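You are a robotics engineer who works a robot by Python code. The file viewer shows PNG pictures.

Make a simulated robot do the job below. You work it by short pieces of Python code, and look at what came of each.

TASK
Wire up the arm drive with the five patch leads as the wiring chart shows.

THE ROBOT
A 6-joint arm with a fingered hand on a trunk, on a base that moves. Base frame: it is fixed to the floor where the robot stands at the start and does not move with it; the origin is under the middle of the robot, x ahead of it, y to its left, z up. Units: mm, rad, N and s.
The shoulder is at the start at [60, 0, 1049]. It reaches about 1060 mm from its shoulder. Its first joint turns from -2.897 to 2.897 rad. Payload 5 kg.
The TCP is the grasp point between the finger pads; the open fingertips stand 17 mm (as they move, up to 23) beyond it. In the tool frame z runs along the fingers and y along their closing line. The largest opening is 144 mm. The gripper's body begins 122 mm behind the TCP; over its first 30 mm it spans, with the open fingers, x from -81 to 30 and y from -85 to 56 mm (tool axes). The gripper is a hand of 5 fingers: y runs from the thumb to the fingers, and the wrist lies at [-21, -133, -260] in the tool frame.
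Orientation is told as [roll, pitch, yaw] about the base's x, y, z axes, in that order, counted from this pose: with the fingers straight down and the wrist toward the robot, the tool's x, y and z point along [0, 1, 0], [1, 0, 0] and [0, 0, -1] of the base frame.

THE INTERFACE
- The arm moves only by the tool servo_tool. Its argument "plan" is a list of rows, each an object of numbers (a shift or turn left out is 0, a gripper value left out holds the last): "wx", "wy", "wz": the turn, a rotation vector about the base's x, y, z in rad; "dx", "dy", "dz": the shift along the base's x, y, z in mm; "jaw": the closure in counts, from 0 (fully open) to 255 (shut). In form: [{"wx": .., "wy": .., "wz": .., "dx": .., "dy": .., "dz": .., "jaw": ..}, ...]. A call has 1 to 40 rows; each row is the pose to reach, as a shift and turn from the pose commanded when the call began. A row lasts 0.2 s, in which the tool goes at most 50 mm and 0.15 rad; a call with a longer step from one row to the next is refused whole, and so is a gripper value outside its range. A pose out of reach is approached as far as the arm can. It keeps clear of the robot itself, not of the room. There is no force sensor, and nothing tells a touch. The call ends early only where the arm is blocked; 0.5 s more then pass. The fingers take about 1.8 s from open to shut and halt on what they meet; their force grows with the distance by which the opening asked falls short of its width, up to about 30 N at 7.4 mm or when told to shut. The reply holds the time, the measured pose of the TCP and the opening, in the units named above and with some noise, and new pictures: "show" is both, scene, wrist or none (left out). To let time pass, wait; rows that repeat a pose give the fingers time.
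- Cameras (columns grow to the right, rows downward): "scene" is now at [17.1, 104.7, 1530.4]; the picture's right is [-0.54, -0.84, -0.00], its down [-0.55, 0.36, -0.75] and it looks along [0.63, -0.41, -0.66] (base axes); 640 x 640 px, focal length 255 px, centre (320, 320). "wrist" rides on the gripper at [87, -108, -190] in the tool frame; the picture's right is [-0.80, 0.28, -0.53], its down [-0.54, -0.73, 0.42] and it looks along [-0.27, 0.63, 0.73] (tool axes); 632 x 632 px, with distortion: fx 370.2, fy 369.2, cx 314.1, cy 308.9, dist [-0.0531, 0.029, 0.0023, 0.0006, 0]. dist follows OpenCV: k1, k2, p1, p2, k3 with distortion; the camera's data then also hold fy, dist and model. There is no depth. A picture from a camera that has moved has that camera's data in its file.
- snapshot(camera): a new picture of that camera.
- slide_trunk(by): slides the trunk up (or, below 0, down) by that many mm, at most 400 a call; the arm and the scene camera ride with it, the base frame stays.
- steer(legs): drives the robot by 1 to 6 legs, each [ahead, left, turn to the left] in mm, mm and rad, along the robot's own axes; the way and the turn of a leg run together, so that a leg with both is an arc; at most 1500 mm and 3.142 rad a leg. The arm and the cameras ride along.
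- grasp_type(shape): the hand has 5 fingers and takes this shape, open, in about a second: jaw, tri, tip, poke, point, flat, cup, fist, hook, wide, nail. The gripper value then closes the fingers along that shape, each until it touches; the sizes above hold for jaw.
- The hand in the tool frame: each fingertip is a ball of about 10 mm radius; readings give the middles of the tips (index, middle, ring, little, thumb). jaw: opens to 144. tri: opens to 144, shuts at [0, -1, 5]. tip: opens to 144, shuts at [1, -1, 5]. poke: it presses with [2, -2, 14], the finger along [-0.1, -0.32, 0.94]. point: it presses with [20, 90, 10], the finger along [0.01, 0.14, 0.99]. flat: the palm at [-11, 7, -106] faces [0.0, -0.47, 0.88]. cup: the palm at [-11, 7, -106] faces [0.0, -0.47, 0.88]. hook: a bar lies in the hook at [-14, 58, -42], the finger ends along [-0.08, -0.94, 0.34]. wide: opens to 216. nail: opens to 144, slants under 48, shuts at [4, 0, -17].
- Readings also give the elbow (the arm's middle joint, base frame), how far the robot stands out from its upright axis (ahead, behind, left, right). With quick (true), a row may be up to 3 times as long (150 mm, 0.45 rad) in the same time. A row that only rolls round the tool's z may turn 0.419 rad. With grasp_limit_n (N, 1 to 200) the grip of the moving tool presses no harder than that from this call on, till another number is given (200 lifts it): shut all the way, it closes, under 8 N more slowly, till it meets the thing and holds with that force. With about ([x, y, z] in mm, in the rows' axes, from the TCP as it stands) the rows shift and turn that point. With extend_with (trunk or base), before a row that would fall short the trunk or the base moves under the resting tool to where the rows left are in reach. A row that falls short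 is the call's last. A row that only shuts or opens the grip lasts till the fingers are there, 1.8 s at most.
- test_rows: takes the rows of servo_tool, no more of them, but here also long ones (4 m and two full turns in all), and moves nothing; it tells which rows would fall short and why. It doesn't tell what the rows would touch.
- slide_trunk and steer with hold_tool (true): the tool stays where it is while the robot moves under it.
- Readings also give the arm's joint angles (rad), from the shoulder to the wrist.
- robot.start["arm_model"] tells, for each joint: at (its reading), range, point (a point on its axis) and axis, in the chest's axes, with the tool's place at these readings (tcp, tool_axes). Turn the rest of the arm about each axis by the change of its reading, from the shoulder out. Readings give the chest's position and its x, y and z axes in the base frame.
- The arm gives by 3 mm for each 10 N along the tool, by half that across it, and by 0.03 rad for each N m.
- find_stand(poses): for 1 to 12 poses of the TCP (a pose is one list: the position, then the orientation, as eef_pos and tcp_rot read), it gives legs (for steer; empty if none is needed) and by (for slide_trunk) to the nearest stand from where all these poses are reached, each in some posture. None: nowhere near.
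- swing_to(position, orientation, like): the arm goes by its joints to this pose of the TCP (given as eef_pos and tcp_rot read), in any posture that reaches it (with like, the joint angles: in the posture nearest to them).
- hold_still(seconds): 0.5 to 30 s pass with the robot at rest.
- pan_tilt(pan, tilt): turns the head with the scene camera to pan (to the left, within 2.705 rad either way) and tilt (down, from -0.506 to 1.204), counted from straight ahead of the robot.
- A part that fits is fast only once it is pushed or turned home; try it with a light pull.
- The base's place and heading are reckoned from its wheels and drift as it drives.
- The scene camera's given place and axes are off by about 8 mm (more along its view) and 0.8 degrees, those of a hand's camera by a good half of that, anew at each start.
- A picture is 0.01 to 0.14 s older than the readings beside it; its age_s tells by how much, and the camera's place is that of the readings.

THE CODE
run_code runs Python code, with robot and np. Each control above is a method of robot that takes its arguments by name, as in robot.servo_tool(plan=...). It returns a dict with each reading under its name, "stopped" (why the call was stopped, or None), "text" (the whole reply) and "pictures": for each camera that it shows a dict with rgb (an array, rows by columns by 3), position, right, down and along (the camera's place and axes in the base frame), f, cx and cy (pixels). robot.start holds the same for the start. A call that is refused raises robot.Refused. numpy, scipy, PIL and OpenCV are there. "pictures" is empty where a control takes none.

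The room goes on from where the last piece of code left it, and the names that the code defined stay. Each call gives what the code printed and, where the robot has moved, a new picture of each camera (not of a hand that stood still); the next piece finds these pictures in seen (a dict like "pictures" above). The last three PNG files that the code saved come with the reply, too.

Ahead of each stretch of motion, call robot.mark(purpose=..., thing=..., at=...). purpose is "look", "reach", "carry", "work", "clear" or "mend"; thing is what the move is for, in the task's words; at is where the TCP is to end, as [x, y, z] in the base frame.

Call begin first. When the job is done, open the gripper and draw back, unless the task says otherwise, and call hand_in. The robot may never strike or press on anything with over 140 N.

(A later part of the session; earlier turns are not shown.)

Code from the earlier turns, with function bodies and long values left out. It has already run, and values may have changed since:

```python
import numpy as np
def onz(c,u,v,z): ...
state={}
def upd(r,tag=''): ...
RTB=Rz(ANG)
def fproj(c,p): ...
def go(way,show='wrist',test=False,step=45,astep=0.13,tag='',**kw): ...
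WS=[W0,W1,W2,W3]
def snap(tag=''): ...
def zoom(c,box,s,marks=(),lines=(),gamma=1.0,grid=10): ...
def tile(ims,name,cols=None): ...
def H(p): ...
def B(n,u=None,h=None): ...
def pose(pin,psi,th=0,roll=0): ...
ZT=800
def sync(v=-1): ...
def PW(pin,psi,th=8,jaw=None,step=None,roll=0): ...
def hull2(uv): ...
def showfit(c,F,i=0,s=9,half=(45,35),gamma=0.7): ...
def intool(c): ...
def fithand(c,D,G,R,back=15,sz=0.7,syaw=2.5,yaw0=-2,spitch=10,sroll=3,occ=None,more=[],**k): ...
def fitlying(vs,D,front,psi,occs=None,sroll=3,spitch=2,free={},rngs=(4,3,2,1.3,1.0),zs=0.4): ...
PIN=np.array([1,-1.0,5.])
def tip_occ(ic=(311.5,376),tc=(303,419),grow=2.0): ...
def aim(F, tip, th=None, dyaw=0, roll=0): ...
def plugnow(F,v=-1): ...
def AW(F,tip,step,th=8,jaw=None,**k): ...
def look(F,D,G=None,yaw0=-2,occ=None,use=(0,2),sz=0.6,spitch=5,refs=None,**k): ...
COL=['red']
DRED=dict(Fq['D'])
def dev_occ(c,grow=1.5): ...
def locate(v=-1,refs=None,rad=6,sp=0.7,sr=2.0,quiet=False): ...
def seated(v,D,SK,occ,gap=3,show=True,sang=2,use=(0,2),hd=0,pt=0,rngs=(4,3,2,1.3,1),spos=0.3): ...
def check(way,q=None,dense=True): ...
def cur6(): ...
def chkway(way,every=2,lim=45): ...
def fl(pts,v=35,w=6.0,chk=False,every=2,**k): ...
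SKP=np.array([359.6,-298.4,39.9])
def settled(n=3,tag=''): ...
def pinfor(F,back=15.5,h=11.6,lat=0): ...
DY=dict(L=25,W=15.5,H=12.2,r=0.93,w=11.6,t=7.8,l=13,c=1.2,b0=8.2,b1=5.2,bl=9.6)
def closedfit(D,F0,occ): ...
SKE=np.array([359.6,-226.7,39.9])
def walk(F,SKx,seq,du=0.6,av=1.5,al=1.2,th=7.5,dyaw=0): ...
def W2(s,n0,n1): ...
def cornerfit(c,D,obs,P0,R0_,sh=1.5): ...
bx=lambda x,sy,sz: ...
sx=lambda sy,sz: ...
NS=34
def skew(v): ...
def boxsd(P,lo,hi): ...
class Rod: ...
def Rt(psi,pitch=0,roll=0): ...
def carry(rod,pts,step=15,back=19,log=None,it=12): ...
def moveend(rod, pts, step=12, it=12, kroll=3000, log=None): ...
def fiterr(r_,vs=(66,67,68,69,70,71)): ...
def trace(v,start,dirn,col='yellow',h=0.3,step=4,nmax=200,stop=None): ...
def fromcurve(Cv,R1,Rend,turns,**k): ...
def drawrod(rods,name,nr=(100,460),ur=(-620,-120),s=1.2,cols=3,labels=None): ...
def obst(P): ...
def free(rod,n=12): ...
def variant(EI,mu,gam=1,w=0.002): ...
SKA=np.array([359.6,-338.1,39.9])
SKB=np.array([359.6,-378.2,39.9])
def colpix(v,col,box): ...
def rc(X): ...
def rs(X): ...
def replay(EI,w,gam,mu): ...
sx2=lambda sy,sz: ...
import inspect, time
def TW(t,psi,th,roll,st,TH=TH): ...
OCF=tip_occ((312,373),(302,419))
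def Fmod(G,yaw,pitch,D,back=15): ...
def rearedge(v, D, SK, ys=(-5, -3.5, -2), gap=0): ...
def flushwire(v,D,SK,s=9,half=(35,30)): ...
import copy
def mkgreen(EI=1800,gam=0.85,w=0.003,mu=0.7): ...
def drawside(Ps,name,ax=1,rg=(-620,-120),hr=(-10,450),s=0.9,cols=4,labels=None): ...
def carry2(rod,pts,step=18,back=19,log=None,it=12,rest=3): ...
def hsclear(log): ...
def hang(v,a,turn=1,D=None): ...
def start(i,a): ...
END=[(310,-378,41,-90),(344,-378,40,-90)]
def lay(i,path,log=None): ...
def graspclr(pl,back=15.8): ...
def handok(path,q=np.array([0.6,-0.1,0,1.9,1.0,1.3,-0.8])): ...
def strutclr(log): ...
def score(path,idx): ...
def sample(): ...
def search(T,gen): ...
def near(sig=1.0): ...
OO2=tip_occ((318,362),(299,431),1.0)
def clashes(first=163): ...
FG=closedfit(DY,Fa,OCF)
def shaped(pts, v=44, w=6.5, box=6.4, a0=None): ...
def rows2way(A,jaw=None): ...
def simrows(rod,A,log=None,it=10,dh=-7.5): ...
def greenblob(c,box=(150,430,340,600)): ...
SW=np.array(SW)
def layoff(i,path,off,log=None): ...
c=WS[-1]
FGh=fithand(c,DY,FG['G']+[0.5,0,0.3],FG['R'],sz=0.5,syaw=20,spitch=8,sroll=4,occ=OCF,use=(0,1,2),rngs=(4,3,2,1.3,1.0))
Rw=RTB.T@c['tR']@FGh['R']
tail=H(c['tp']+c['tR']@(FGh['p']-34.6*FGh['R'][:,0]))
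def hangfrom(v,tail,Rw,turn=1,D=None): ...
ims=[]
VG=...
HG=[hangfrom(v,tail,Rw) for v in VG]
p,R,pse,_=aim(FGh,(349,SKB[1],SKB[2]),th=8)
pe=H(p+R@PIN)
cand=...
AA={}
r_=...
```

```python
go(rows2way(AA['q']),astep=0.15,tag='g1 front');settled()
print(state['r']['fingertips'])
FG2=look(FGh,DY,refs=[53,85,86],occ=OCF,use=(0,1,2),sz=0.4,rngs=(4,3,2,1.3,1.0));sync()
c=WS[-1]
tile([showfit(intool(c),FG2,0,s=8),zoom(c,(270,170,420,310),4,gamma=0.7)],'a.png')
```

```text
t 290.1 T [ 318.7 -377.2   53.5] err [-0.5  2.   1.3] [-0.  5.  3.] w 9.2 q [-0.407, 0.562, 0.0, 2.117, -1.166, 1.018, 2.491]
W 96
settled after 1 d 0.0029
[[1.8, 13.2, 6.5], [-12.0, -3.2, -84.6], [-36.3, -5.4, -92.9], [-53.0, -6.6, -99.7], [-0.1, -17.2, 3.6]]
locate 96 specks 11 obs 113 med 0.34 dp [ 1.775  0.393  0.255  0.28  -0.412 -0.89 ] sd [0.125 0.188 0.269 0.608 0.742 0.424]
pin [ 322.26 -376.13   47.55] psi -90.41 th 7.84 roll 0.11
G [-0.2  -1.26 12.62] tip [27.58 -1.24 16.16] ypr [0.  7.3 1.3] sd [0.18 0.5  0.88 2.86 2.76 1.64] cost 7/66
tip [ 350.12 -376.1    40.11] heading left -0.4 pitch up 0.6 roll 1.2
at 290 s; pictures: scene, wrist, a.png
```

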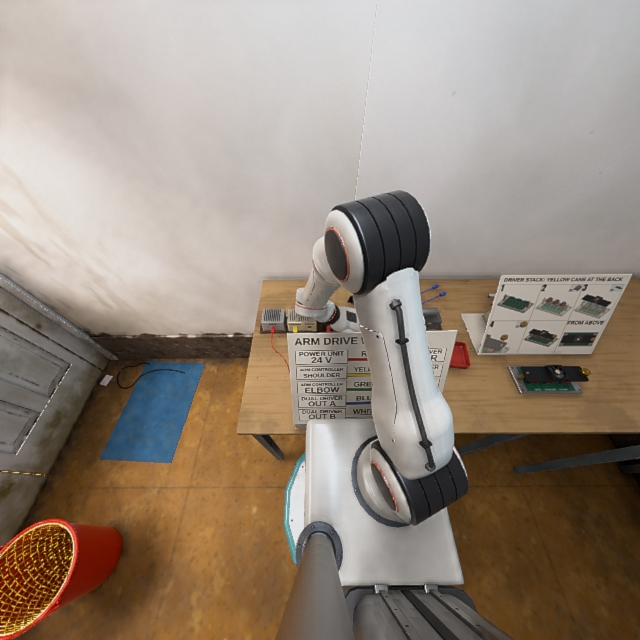

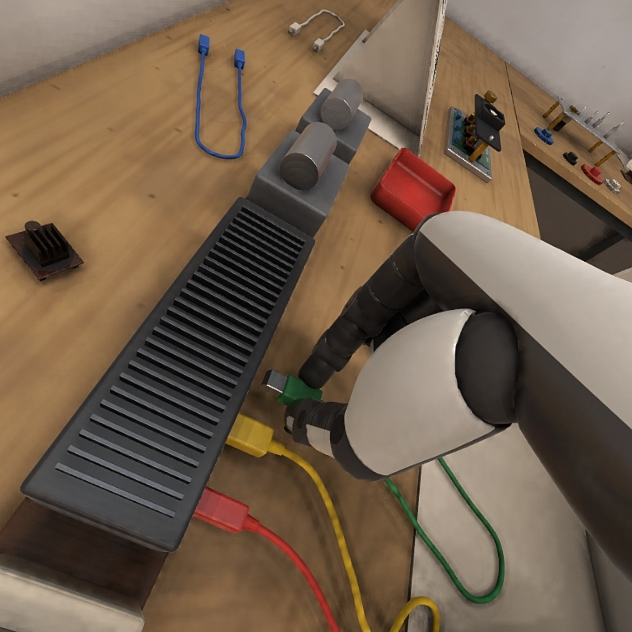

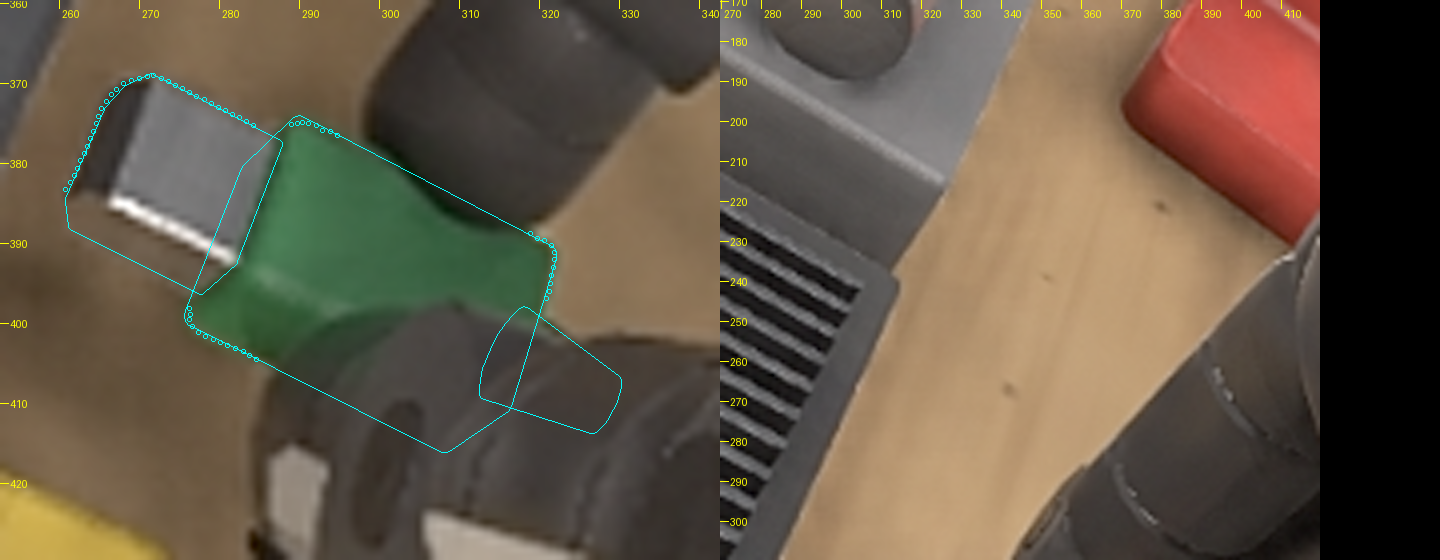

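```python
COL[0]='yellow';Fs=seated(96,DY,SKA,np.zeros((632,632),bool),gap=0.5,sang=2,use=(0,2),spos=0.5);showfit(WS[96],Fs,0,s=9).save('b.png');print(rearedge(96,DY,SKA,ys=(-6,-5,5,6)))
COL[0]='red';Fs=seated(96,DRED,SKP,np.zeros((632,632),bool),gap=0.5,sang=2,use=(0,2),spos=0.5)
COL[0]='green'
way=[AW(FG2,(354,SKB[1]+0.8,SKB[2]),50,th=7.5),AW(FG2,(357,SKB[1]+0.1,SKB[2]),50,th=7.5),AW(FG2,(363.5,SKB[1],SKB[2]),1.7,th=7.5)]
robot.mark(purpose='work',thing='first plug of the green lead, into the dual driver IN B',at=[float(x) for x in AW(FG2,(372.6,SKB[1],SKB[2]),50,th=7.5)[0]])
go(way,tag='g1 in1');settled()
locate(refs=[53,86,96]);c=WS[-1];print(cur6())
FG3=fithand(c,DY,FG2['G'],FG2['R'],sz=0.4,syaw=20,spitch=5,sroll=4,occ=OCF|dev_occ(c,2.5),use=(0,1,2),rngs=(4,3,2,1.3,1.0));plugnow(FG3)
tile([showfit(intool(c),FG3,0,s=8),zoom(c,(220,330,360,440),5,gamma=0.6)],'a.png')
```

```text
front [ 358.87 -338.58   40.05] gap 0.73 +- 0.19 heading 0.8 pitch -0.0 roll -2.0 n 92 cost 10
in tool: axis at x=1 [  1.   -38.08  12.46] back 35.3 ypr [-1.2  7.9 -1.8]
[0.7  0.8  1.1  0.85]
front [ 359.8  -298.45   39.89] gap -0.20 +- 0.22 heading -0.9 pitch 1.8 roll 2.7 n 129 cost 13
in tool: axis at x=1 [  1.   -79.26  13.68] back 35.8 ypr [0.5 6.1 2.8]
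t 291.5 T [ 332.  -381.9   51.4] err [-2.4 -2.  -0.9] [ 5. -3. -2.] w 8.5 q [-0.382, 0.576, 0.0, 2.086, -1.164, 1.012, 2.459]
W 97
settled after 1 d 0.0028
locate 97 specks 9 obs 151 med 0.4 dp [0.359 0.283 0.153 0.585 0.068 0.979] sd [0.079 0.135 0.237 0.495 0.803 0.349]
pin [ 334.93 -379.87   47.34] psi -90.04 th 7.69 roll -0.29
[np.float64(335.6913061313008), np.float64(-378.45567185867577), np.float64(47.49725496664769), np.float64(-89.97488917591015), np.float64(7.4999999999999964), np.float64(0.0)]
G [-1.27 -0.86 12.68] tip [26.53 -2.65 15.54] ypr [-3.7  5.9 -0. ] sd [0.25 0.51 0.97 2.98 3.29 1.84] cost 4/35
tip [ 361.64 -378.2    40.33] heading left 3.6 pitch up 1.8 roll 0.1
at 291 s; pictures: scene, wrist, b.png, a.png
```

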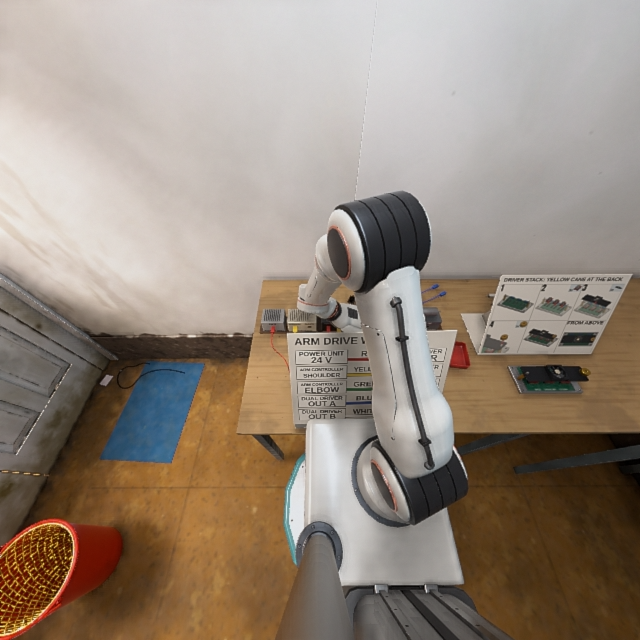

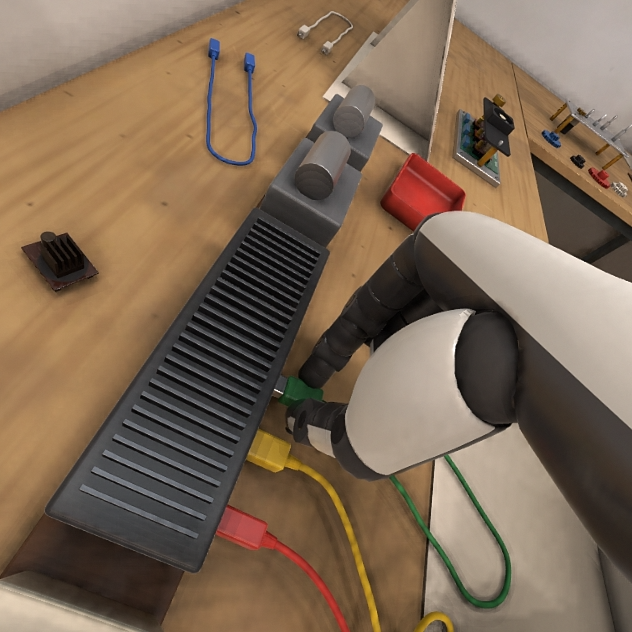

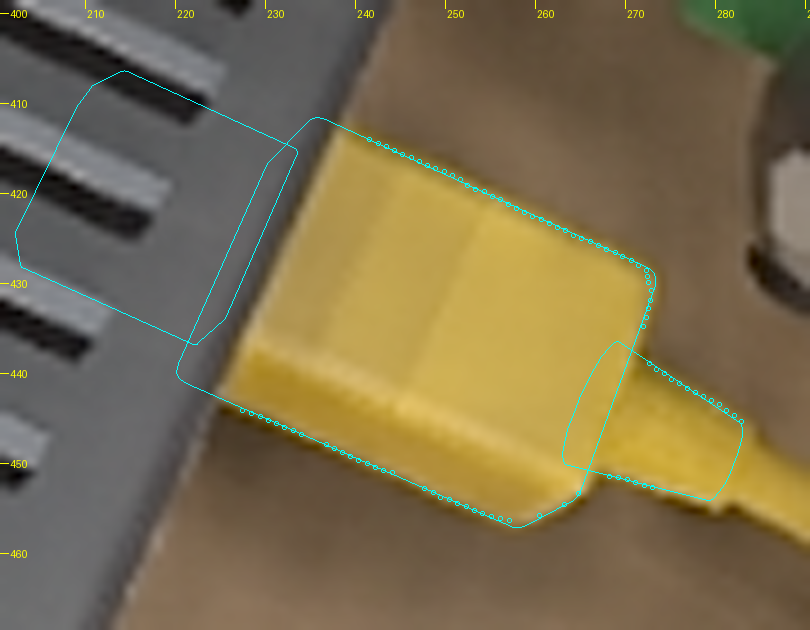

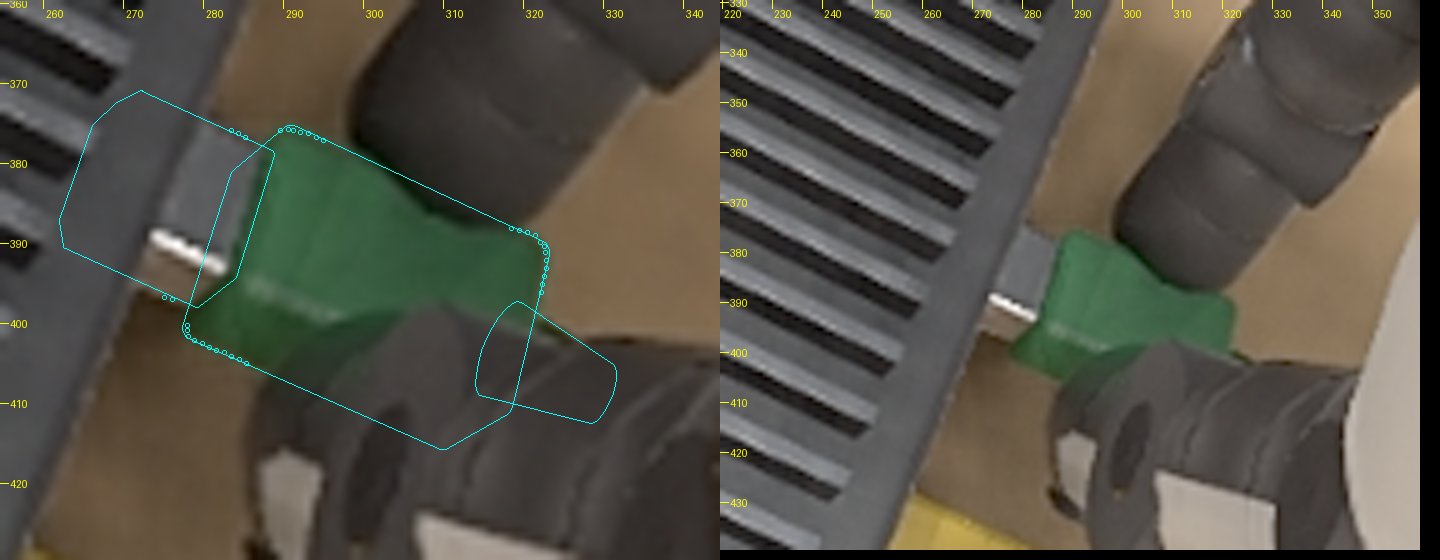

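```python
Fm=Fmod([-0.3,-1.0,12.65],-1.0,7.0,DY)
way=[AW(Fm,(364.5,SKB[1]+1.2,SKB[2]),50,th=7.0),AW(Fm,(366,SKB[1]+1.2,SKB[2]),50,th=7.0)]+walk(Fm,SKB,W2('LDURLDRULD',367.5,376.5),du=0.9,av=2.1,al=1.5,th=7.0)
go(way,tag='g1 in2');settled()
print(state['r']['fingertips'])
locate(refs=[53,86,96,97]);print(cur6())
OCS=tip_occ((313,374),(304,419),0.5)
Fs=seated(-1,DY,SKB,OCS,gap=1.5,sang=3,use=(0,1,2));print(rearedge(-1,DY,SKB,ys=(-6,-5,-4,-3,-2)))
```

```text
t 296.4 T [ 341.4 -378.8   53.2] err [-5.8  0.6  0.7] [-1.  8. -6.] w 7.2 q [-0.375, 0.602, 0.0, 2.032, -1.136, 1.054, 2.405]
W 98
settled after 1 d 0.0060
[[0.7, 13.7, 5.4], [-12.0, -3.2, -84.6], [-36.3, -5.4, -92.9], [-53.0, -6.6, -99.7], [-1.6, -16.0, 3.6]]
locate 98 specks 8 obs 176 med 0.32 dp [ 0.189 -0.265  0.29   0.301 -0.191  1.222] sd [0.07  0.126 0.247 0.525 0.955 0.397]
pin [ 343.01 -379.16   47.63] psi -91.40 th 6.70 roll 0.04
[np.float64(348.85795580814903), np.float64(-377.3062015550579), np.float64(47.651924048753244), np.float64(-90.99254540330398), np.float64(6.999999999999999), np.float64(0.0)]
front [ 355.78 -378.32   39.97] gap 3.82 +- 0.41 heading 3.4 pitch -1.8 roll 1.0 n 13 cost 4
in tool: axis at x=1 [ 1.   -1.15 12.33] back 11.9 ypr [-4.8  8.5  0.9]
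[3.9  3.85 3.95 3.95 3.7 ]
at 296 s; pictures: scene, wrist, a.png
```

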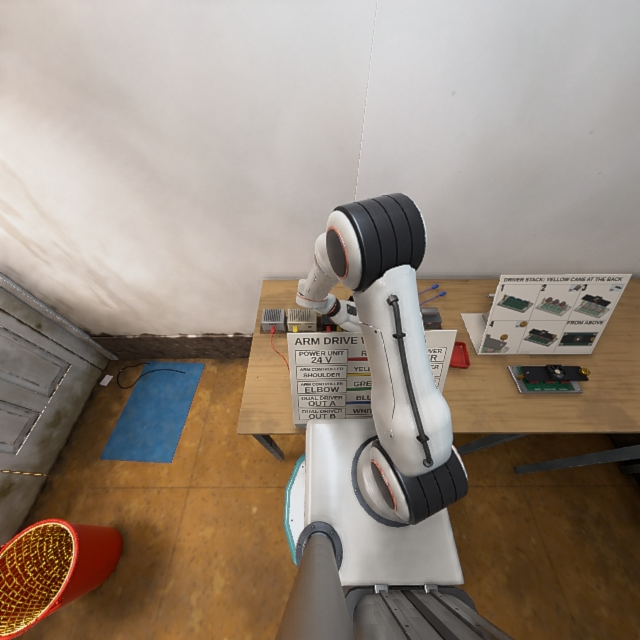

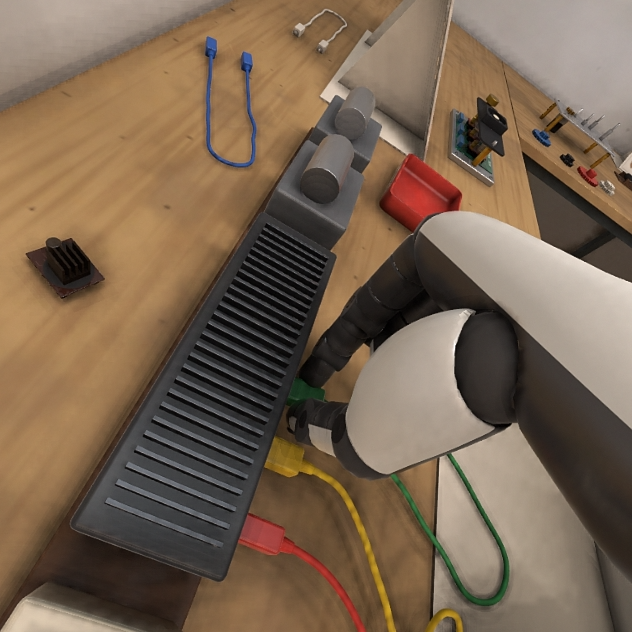

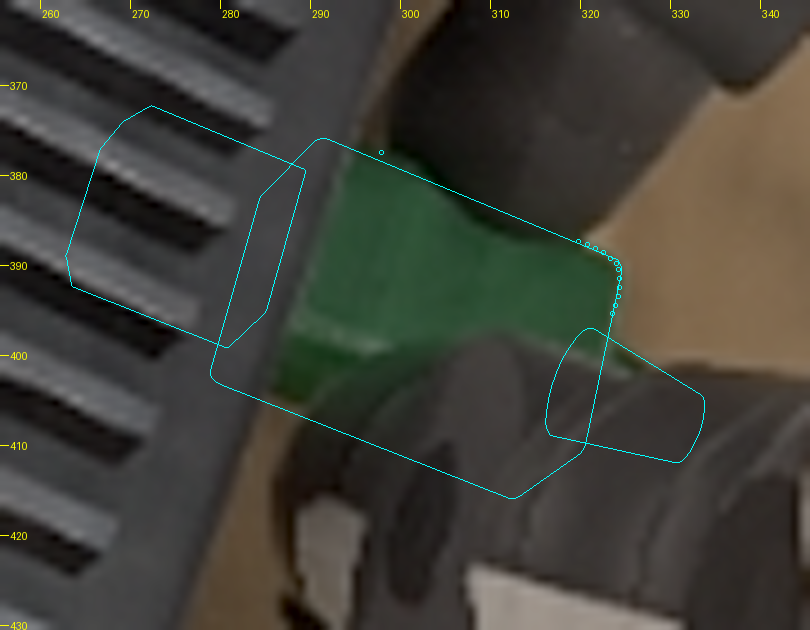

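```python
way=walk(Fm,SKB+[0,0,-0.3],W2('LDURLD',376.5,380),du=2.3,av=2.1,al=1.5,th=7.3)
go(way,tag='g1 in3');settled()
print(state['r']['fingertips'])
locate(refs=[53,96,97,98]);print(cur6())
Fs=seated(-1,DY,SKB,OCS,gap=1,sang=3,use=(0,1,2));print(rearedge(-1,DY,SKB,ys=(-6,-5,-4,-3,-2)))
COL[0]='yellow';print('yellow',rearedge(-1,DY,SKA,ys=(-6,-5,5,6)));COL[0]='green'
```

```text
t 299.2 T [ 345.4 -379.2   52.1] err [-5.6 -1.3  0.1] [ 1.  0. -6.] w 8.4 q [-0.375, 0.604, 0.0, 2.03, -1.14, 1.044, 2.419]
W 99
settled after 1 d 0.0040
[[0.7, 13.7, 5.4], [-12.0, -3.2, -84.6], [-36.3, -5.4, -92.9], [-53.0, -6.6, -99.7], [-2.4, -16.2, 2.6]]
locate 99 specks 8 obs 220 med 0.29 dp [-0.438 -0.783 -0.09  -0.235  0.174 -0.105] sd [0.043 0.073 0.149 0.409 0.657 0.284]
pin [ 346.66 -377.96   47.18] psi -91.33 th 7.39 roll -0.26
[np.float64(352.3177518980913), np.float64(-375.90549849962366), np.float64(47.207107322236766), np.float64(-90.99255891059482), np.float64(7.299999999999996), np.float64(0.0)]
front [ 359.1  -378.23   39.91] gap 0.50 +- 0.39 heading 0.7 pitch -0.2 roll 0.5 n 13 cost 1
in tool: axis at x=1 [ 1.   -0.58 12.29] back 11.5 ypr [-2.   7.5  0.3]
[0.55 0.6  0.65 0.7  0.8 ]
yellow [0.75 0.9  1.05 0.8 ]
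at 299 s; pictures: scene, wrist, a.png
```

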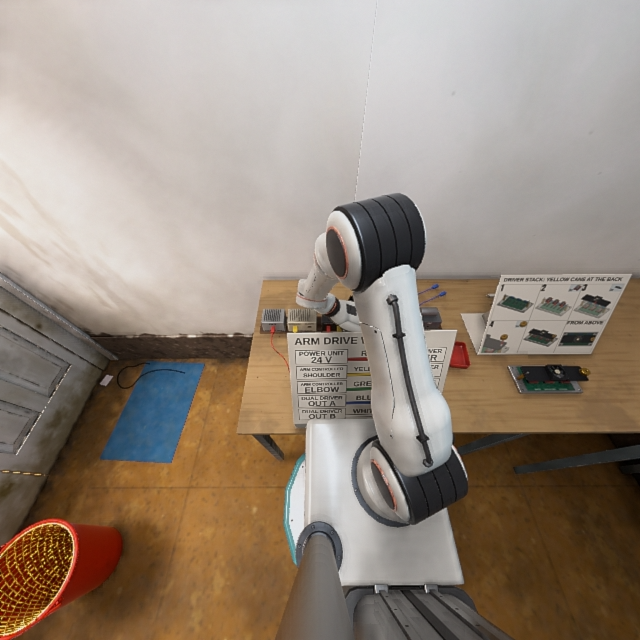

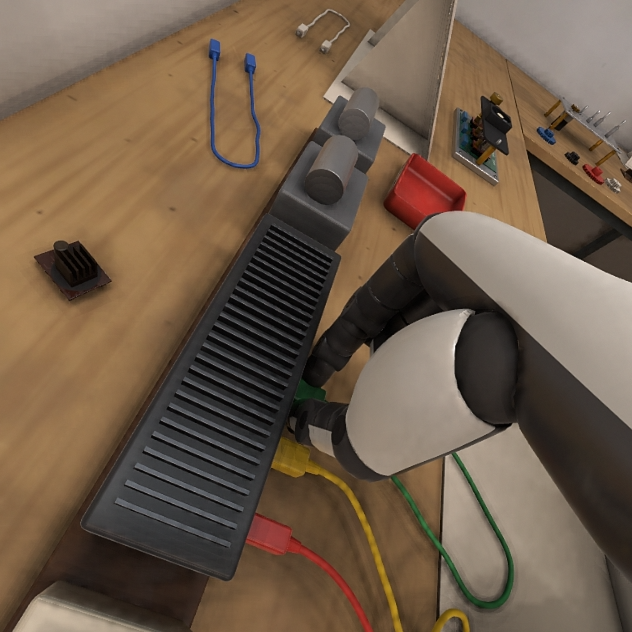

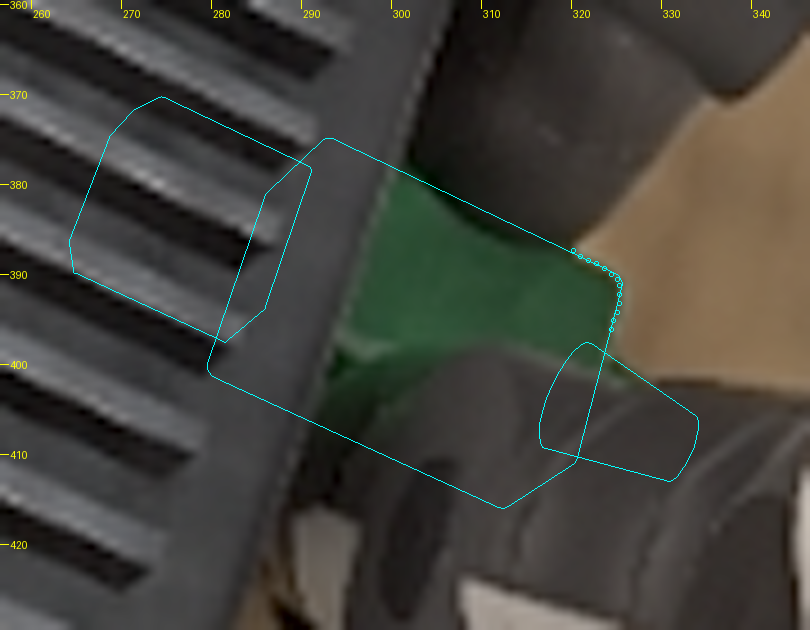

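```python
way=walk(Fm,SKB+[0,0,-0.3],W2('ULD',380.7,381.8),du=2.3,av=1.8,al=1.3,th=7.3)
go(way,tag='g1 in4');settled()
print(state['r']['fingertips'])
locate(refs=[96,97,98,99]);print(cur6())
Fs=seated(-1,DY,SKB,OCS,gap=0.5,sang=3,use=(0,1,2));print(rearedge(-1,DY,SKB,ys=(-6,-5,-4,-3,-2)))
COL[0]='yellow';print('yellow',rearedge(-1,DY,SKA,ys=(-6,-5,5,6)));COL[0]='green'
```

```text
t 300.9 T [ 346.5 -378.3   52.3] err [-6.1 -0.3  0.3] [ 2.  3. -9.] w 8.3 q [-0.377, 0.609, 0.0, 2.021, -1.14, 1.054, 2.412]
W 100
settled after 1 d 0.0027
[[0.7, 13.7, 5.4], [-12.0, -3.2, -84.6], [-36.3, -5.4, -92.9], [-53.0, -6.6, -99.7], [-2.4, -16.1, 3.0]]
locate 100 specks 8 obs 296 med 0.45 dp [ 0.304 -0.08  -0.391  1.845 -4.608  1.31 ] sd [0.039 0.061 0.121 0.408 0.637 0.299]
pin [ 348.39 -377.63   47.13] psi -91.43 th 7.45 roll -0.09
[np.float64(354.11775189809117), np.float64(-375.90549849962366), np.float64(47.207107322236766), np.float64(-90.99255891059482), np.float64(7.299999999999996), np.float64(0.0)]
front [ 359.11 -378.21   39.91] gap 0.49 +- 0.40 heading 1.0 pitch -0.2 roll 0.7 n 14 cost 2
in tool: axis at x=1 [ 1.   -0.27 12.25] back 9.8 ypr [-2.4  7.6  0.6]
[0.4  0.5  0.6  0.5  0.55]
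yellow [0.8  0.85 1.05 0.7 ]
at 301 s; pictures: scene, wrist, a.png
```

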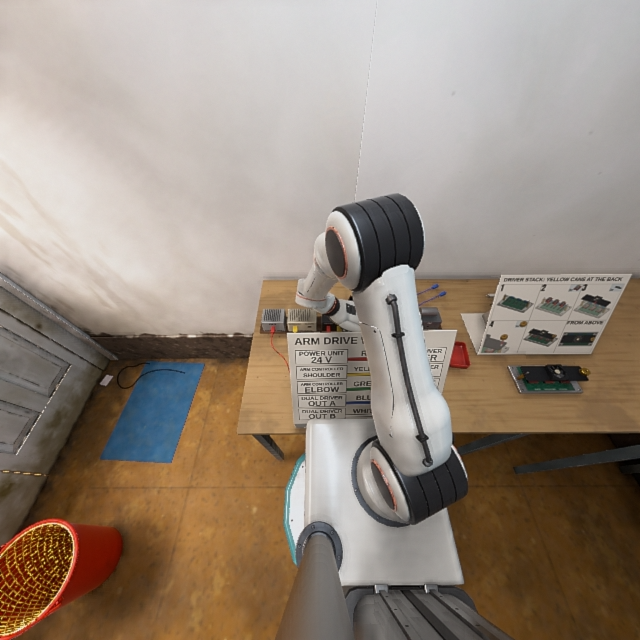

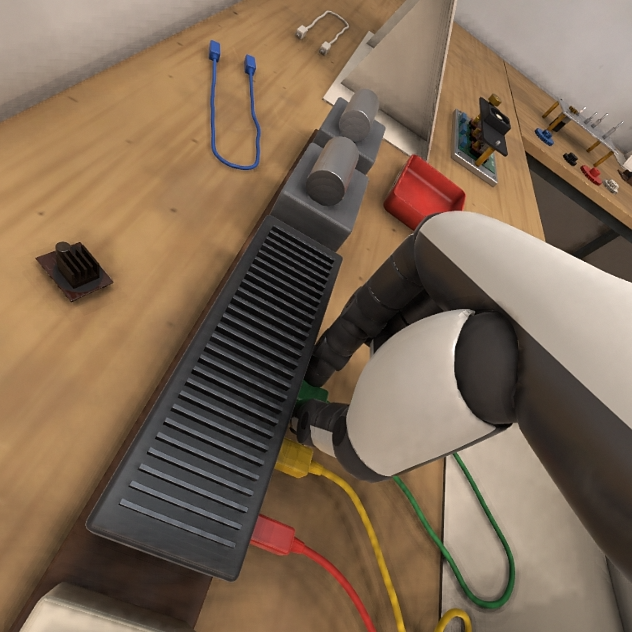

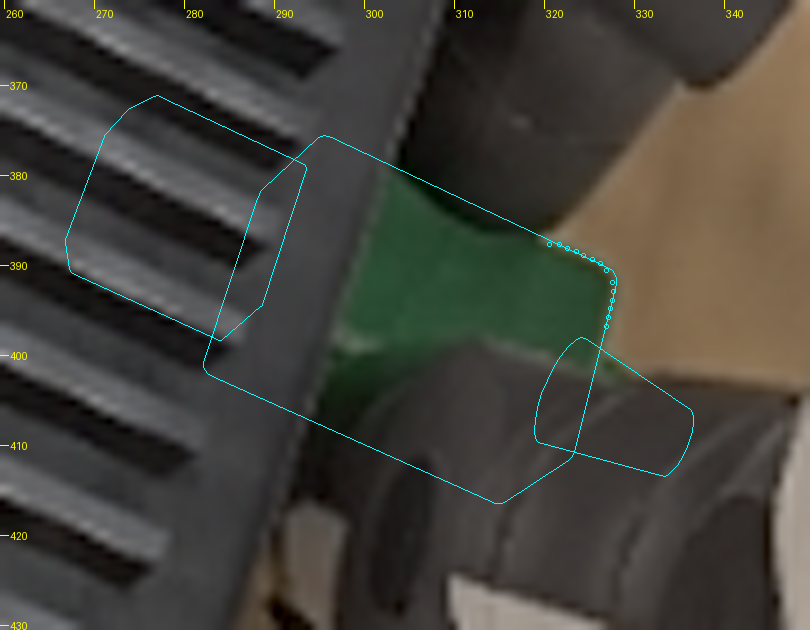

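```python
way=[AW(Fm,(n,SKB[1]+du,SKB[2]-0.2),50,th=7.3) for n,du in((377.5,1.4),(373.5,0.6),(371.5,0.2),(371.5,0.2))]
go(way,tag='g1 pull');settled()
print(state['r']['fingertips'])
locate(refs=[96,97,99,100]);print(cur6())
Fs=seated(-1,DY,SKB,OCS,gap=0.5,sang=3,use=(0,1,2));print(rearedge(-1,DY,SKB,ys=(-6,-5,-4,-3,-2)))
```

```text
t 301.8 T [ 343.  -380.7   52.2] err [ 0.5 -1.9  0.1] [ 2. -5.  1.] w 8.4 q [-0.379, 0.597, 0.0, 2.046, -1.152, 1.035, 2.436]
W 101
settled after 1 d 0.0078
[[2.1, 14.1, 6.1], [-12.0, -3.2, -84.6], [-36.3, -5.4, -92.9], [-53.0, -6.6, -99.7], [-0.1, -16.1, 3.0]]
locate 101 specks 8 obs 293 med 0.45 dp [ 0.237 -0.258 -0.3    0.584 -0.129 -1.836] sd [0.036 0.053 0.112 0.352 0.557 0.246]
pin [ 345.75 -378.07   47.35] psi -90.99 th 7.66 roll -0.17
[np.float64(343.81775189809116), np.float64(-378.0054984996236), np.float64(47.30710732223679), np.float64(-90.99255891059482), np.float64(7.299999999999996), np.float64(0.0)]
front [ 358.92 -378.22   39.91] gap 0.68 +- 0.39 heading 0.8 pitch -0.1 roll 0.5 n 12 cost 2
in tool: axis at x=1 [ 1.   -0.69 12.48] back 12.2 ypr [-1.8  7.8  0.3]
[0.9  0.95 0.9  0.9  0.85]
at 302 s; pictures: scene, wrist, a.png
```

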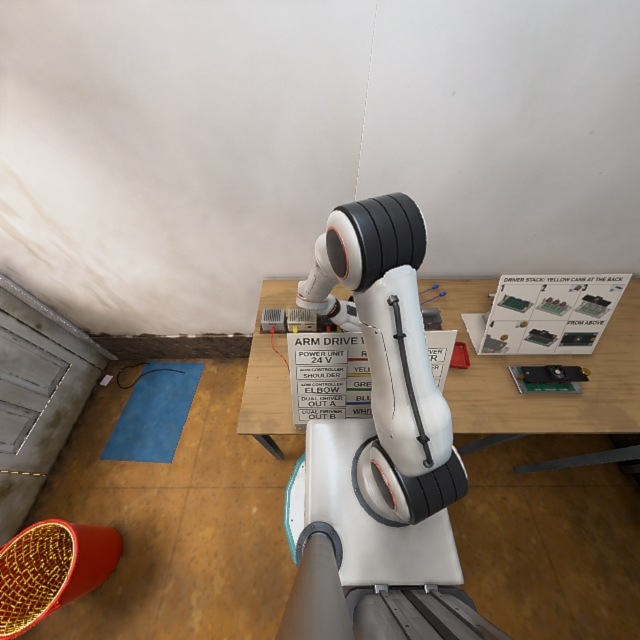

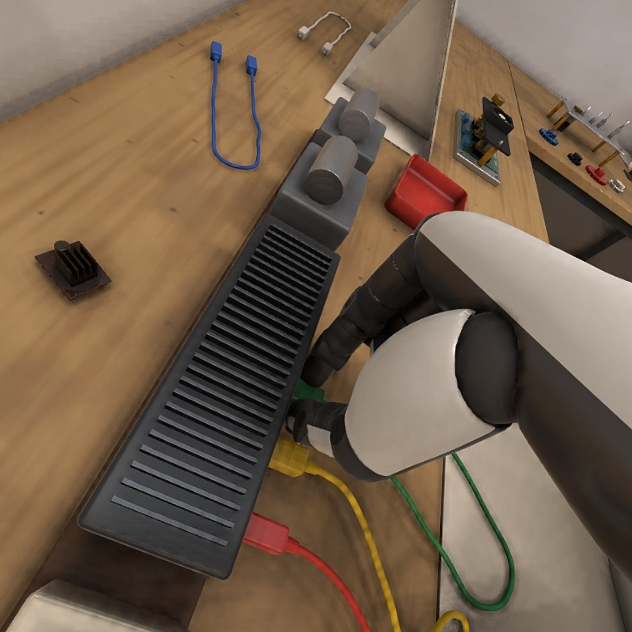

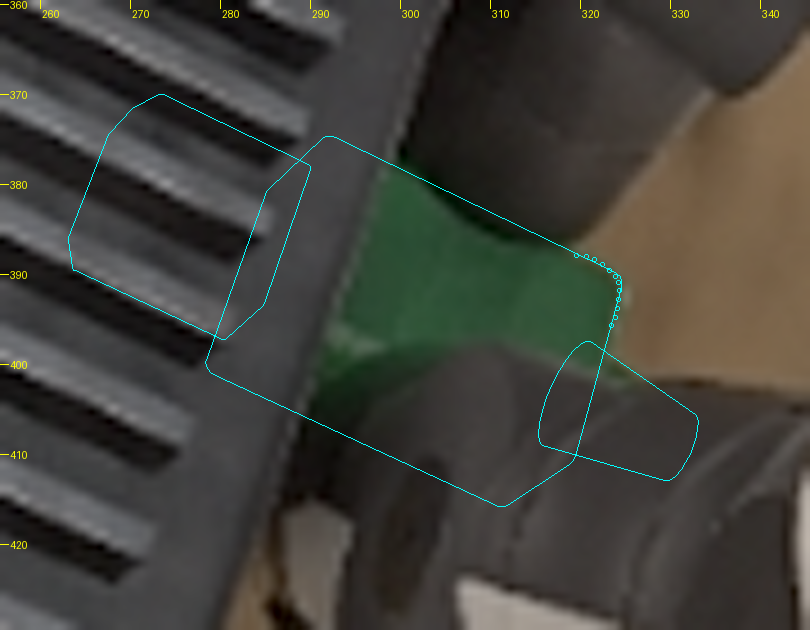

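```python
c6=cur6();state['jaw']=None
robot.mark(purpose='clear',thing='first plug of the green lead',at=[float(x) for x in pose((341,-382,72),-91,8)[0]])
way=[PW((c6[0]+1,c6[1]-0.5,c6[2]),c6[3],7.5,212,50),PW((c6[0]+1,c6[1]-2.5,c6[2]),c6[3],7.5,212,50),PW((c6[0]+0.5,c6[1]-3,c6[2]+3),c6[3],7.5,212,50),PW((343,-381.5,62),c6[3],8,212,50),PW((340,-383,74),c6[3]-1,8,212,50)]
go(way,tag='g1 open',show='none')
ptsG=[(322,-402,82,-102,8,0,206),(290,-448,72,-126,8,0,204),(273,-473,46,-140,8,0,204)]
fl(ptsG,v=28,w=7,chk=True)
robot.mark(purpose='reach',thing='second plug of the green lead',at=[float(x) for x in pose((271,-477,12),-140,8)[0]])
fl(ptsG,v=28,w=7,tag='g2 pre');settled();locate(refs=[80,81,78,96]);sync()
zoom(WS[-1],(180,300,380,480),4,gamma=0.7).save('a.png')
```

```text
t 303.3 T [ 337.4 -384.7   76.8] err [-1.  -0.6 -2. ] [ 3. -7.  1.] w 26.4 q [-0.375, 0.524, 0.0, 2.08, -1.141, 1.065, 2.412]
9 rows
0 [ 336. -387.   76.] [-0.37  0.52  0.    2.08 -1.12  1.09  2.41] err 0 {'units': '14(0)'}
2 [ 316. -409.   82.] [-0.33  0.51  0.    2.07 -1.04  1.18  2.44] err 0 {'units': '31(0)'}
4 [ 298. -436.   76.] [-0.27  0.54  0.    2.04 -0.96  1.25  2.5 ] err 0 {'units': '42(0)'}
6 [ 281. -461.   62.] [-0.19  0.59  0.    2.01 -0.88  1.29  2.58] err 0 {}
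8 [ 273. -473.   46.] [-0.15  0.63  0.    1.99 -0.84  1.29  2.63] err 0 {}
t 305.5 T [ 270.8 -473.5   51.5] err [-0.5 -1.1  0.7] [-4. -6. -4.] w 28.5 q [-0.154, 0.63, 0.0, 1.984, -0.836, 1.292, 2.634]
W 102
settled after 1 d 0.0028
locate 102 specks 7 obs 14 med 0.21 dp [-0.98  -0.967  1.055  0.39   0.403  0.984] sd [0.137 0.146 0.244 1.274 1.592 0.581]
pin [ 274.24 -474.04   47.05] psi -140.34 th 8.47 roll -0.24
at 306 s; pictures: scene, wrist, a.png
```

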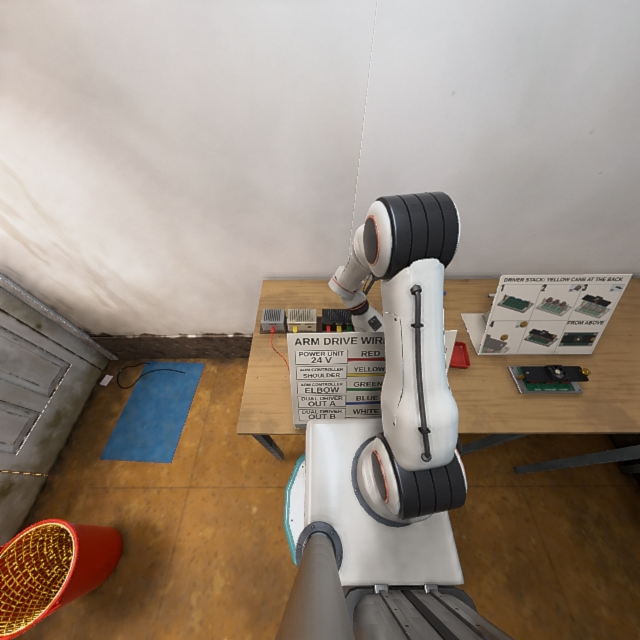

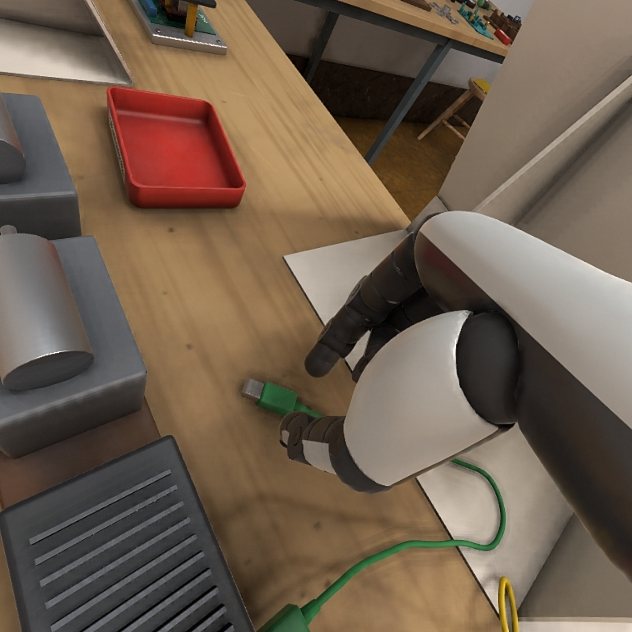

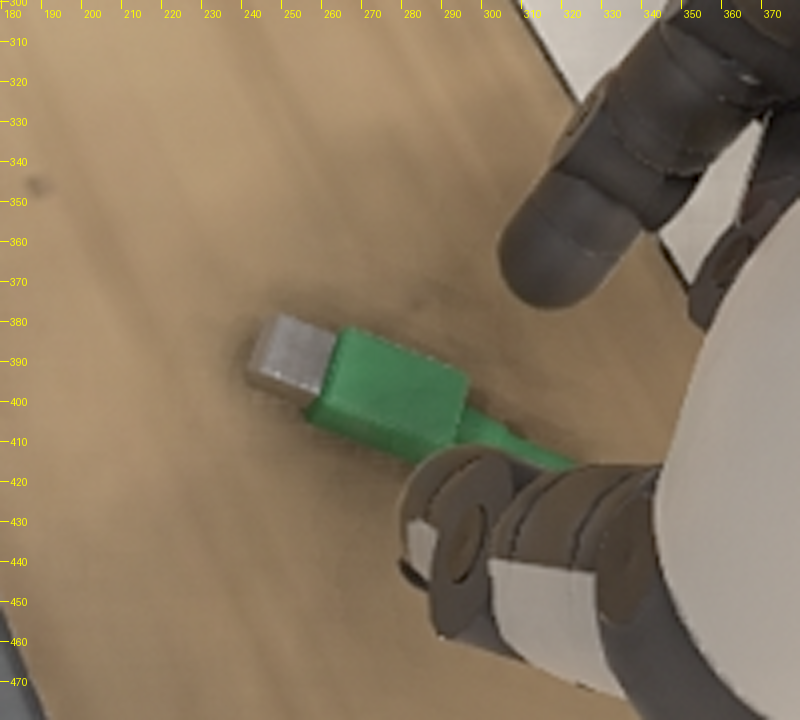

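```python
Fb=fitlying([102],DY,(284,-490),-141,occs=[OO2]);showfit(WS[102],Fb,0,s=8).save('b.png')
ps=(Fb['psi']+270)%360-270
pn=pinfor(Fb,16.6,12.2,-0.7);print(pn,ps)
way=[PW(pn+[0,0,26],ps,8,None,50),PW(pn+[0,0,12],ps,8,None,50),PW(pn+[0,0,3],ps,8,None,50),PW(pn,ps,8,None,50),PW(pn,ps,8,None,50),PW(pn,ps,8,None,50),PW(pn,ps,8,255,50),PW(pn,ps,8,255,50)]
check(way[:4])
assert Fb['cost']<20 and Fb['n']>80
go(way,tag='g2 close',grasp_limit_n=25);settled();locate(refs=[102]);sync()
print(state['r']['fingertips'])
FG=closedfit(DY,Fb,OCF)
```

```text
front [ 282.44 -492.36    4.41] psi -135.3 pitch up 0.1 roll 0.9 cost 6/100 {}
[ 271.27  -480.062   12.2  ] -135.327280405488
[ 271. -480.   38.] [-0.15  0.63  0.    2.03 -0.88  1.23  2.63] err 0 {}
[ 271. -480.   24.] [-0.15  0.66  0.    2.02 -0.88  1.2   2.65] err 0 {'units': '43(2)'}
[ 271. -480.   15.] [-0.15  0.69  0.    2.01 -0.88  1.18  2.67] err 0 {'units': '41(2)'}
[ 271. -480.   12.] [-0.15  0.69  0.    2.01 -0.88  1.18  2.67] err 0 {'units': '40(2)'}
t 308.2 T [ 268.7 -478.7   16.1] err [-0.5  1.  -0.9] [ 6. -1.  8.] w 12.8 q [-0.152, 0.691, 0.0, 2.005, -0.873, 1.178, 2.662]
W 103
settled after 1 d 0.0057
locate 103 specks 6 obs 37 med 0.88 dp [-0.426 -0.264  0.279  0.667 -0.38   0.237] sd [0.132 0.111 0.236 0.987 1.299 0.604]
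pin [ 271.34 -480.03   12.15] psi -134.96 th 7.73 roll -0.17
[[3.0, 14.1, 4.7], [-12.0, -5.4, -75.0], [-35.0, -9.3, -84.3], [-51.1, -9.9, -93.3], [-0.3, -16.1, 4.4]]
front [ 283.18 -491.97    4.42] psi -129.9 pitch up -0.4 roll 0.7 cost 3/66 {}
G [ 1.83  0.42 12.81] tip [29.44 -2.03 16.74] ypr [-5.   8.1  0.5]
at 308 s; pictures: scene, wrist, b.png, a.png
```

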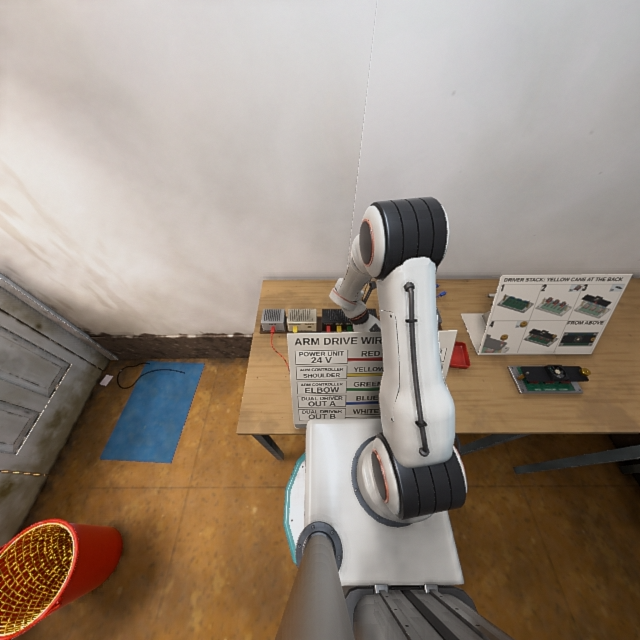

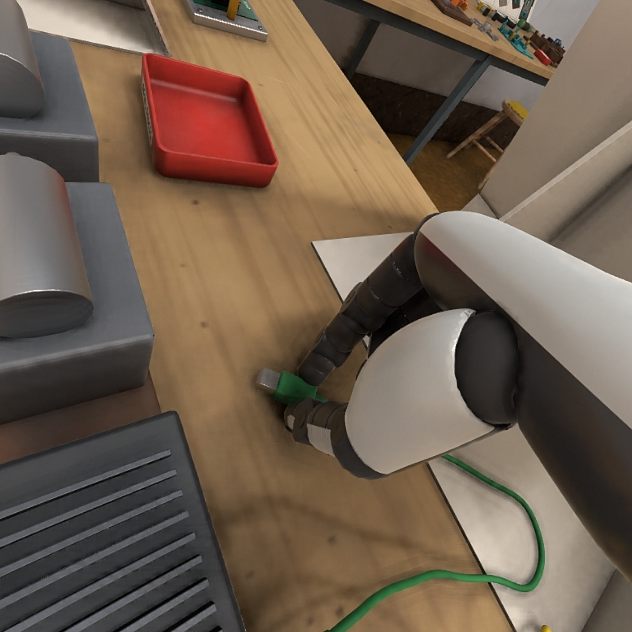

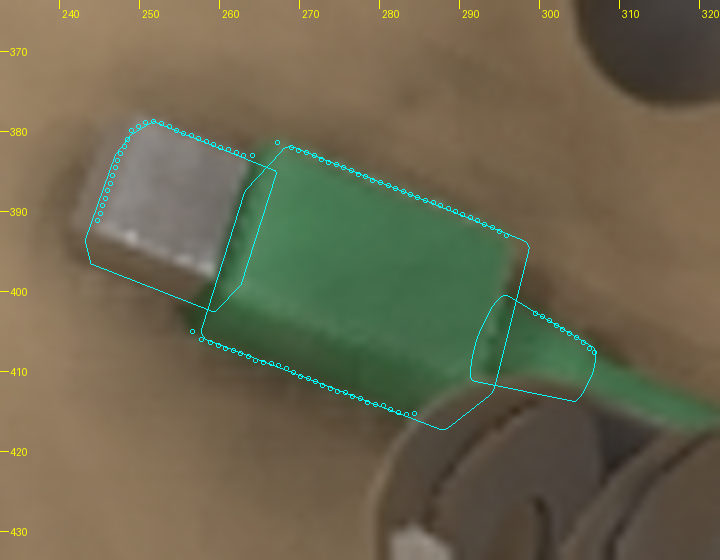

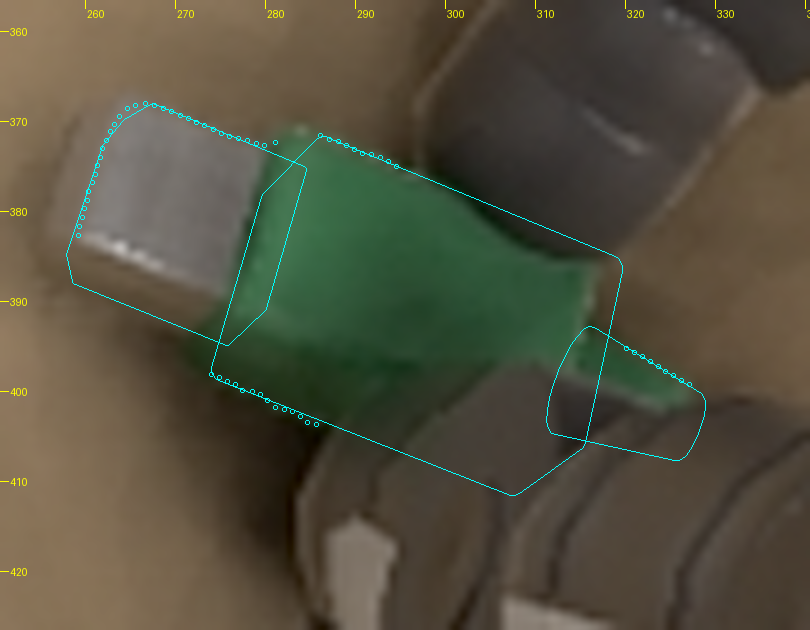

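```python
F0=dict(front=FG['front']+2.2*Rt(-130)[:,0],psi=-131)
FG=closedfit(DY,F0,tip_occ((311,370),(302,418)))
p,R,pse,_=aim(FG,(349,SKE[1],SKE[2]),th=8);pe=H(p+R@PIN);print(pe,pse)
# rod of the green lead as it lies now
r_=copy.deepcopy(HG[4]);simrows(r_,np.r_[[[266,-461.6,478,19.8,8,0]],AA['q'],[AA['q'][-1]+[23,0,0,0,0,0]]]);print(r_.plug())
log=[];moveend(r_,[(284,-494,4.4,-131,0),(292,-490,60,-120,0),(305,-440,100,-100,0),(305,-340,110,-92,0),(310,-250,90,-90,0),(325,-228,45,-90,0),(336,-227,40,-90,0),(359,-227,40,-90,0)],log=log)
idx=np.linspace(0,len(log)-1,6).astype(int)
drawrod([log[i][1] for i in idx],'b.png',nr=(100,440),ur=(-560,-150),s=1.0,cols=3,labels=[str(log[i][0].round())+' tq %.0f'%log[i][3] for i in idx])
print(r_.P[:NS:3].round())
```

```text
front [ 284.58 -493.03    4.41] psi -128.9 pitch up 0.3 roll 0.4 cost 3/66 {}
G [ 3.56  0.45 13.23] tip [31.16 -2.51 16.84] ypr [-6.1  7.5  0.3]
[ 317.498 -224.869   47.43 ] -96.06123744153405
[ 280.8 -492.5    4.3 -144.7    0.4   -0. ]
[[ 313. -377.   39.]
 [ 281. -364.   32.]
 [ 253. -343.   23.]
 [ 225. -321.   15.]
 [ 195. -304.    8.]
 [ 164. -311.    3.]
 [ 182. -336.    8.]
 [ 208. -315.   17.]
 [ 229. -287.   26.]
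 [ 252. -260.   34.]
 [ 279. -238.   38.]
 [ 314. -228.   39.]]
at 308 s; pictures: a.png, b.png
```

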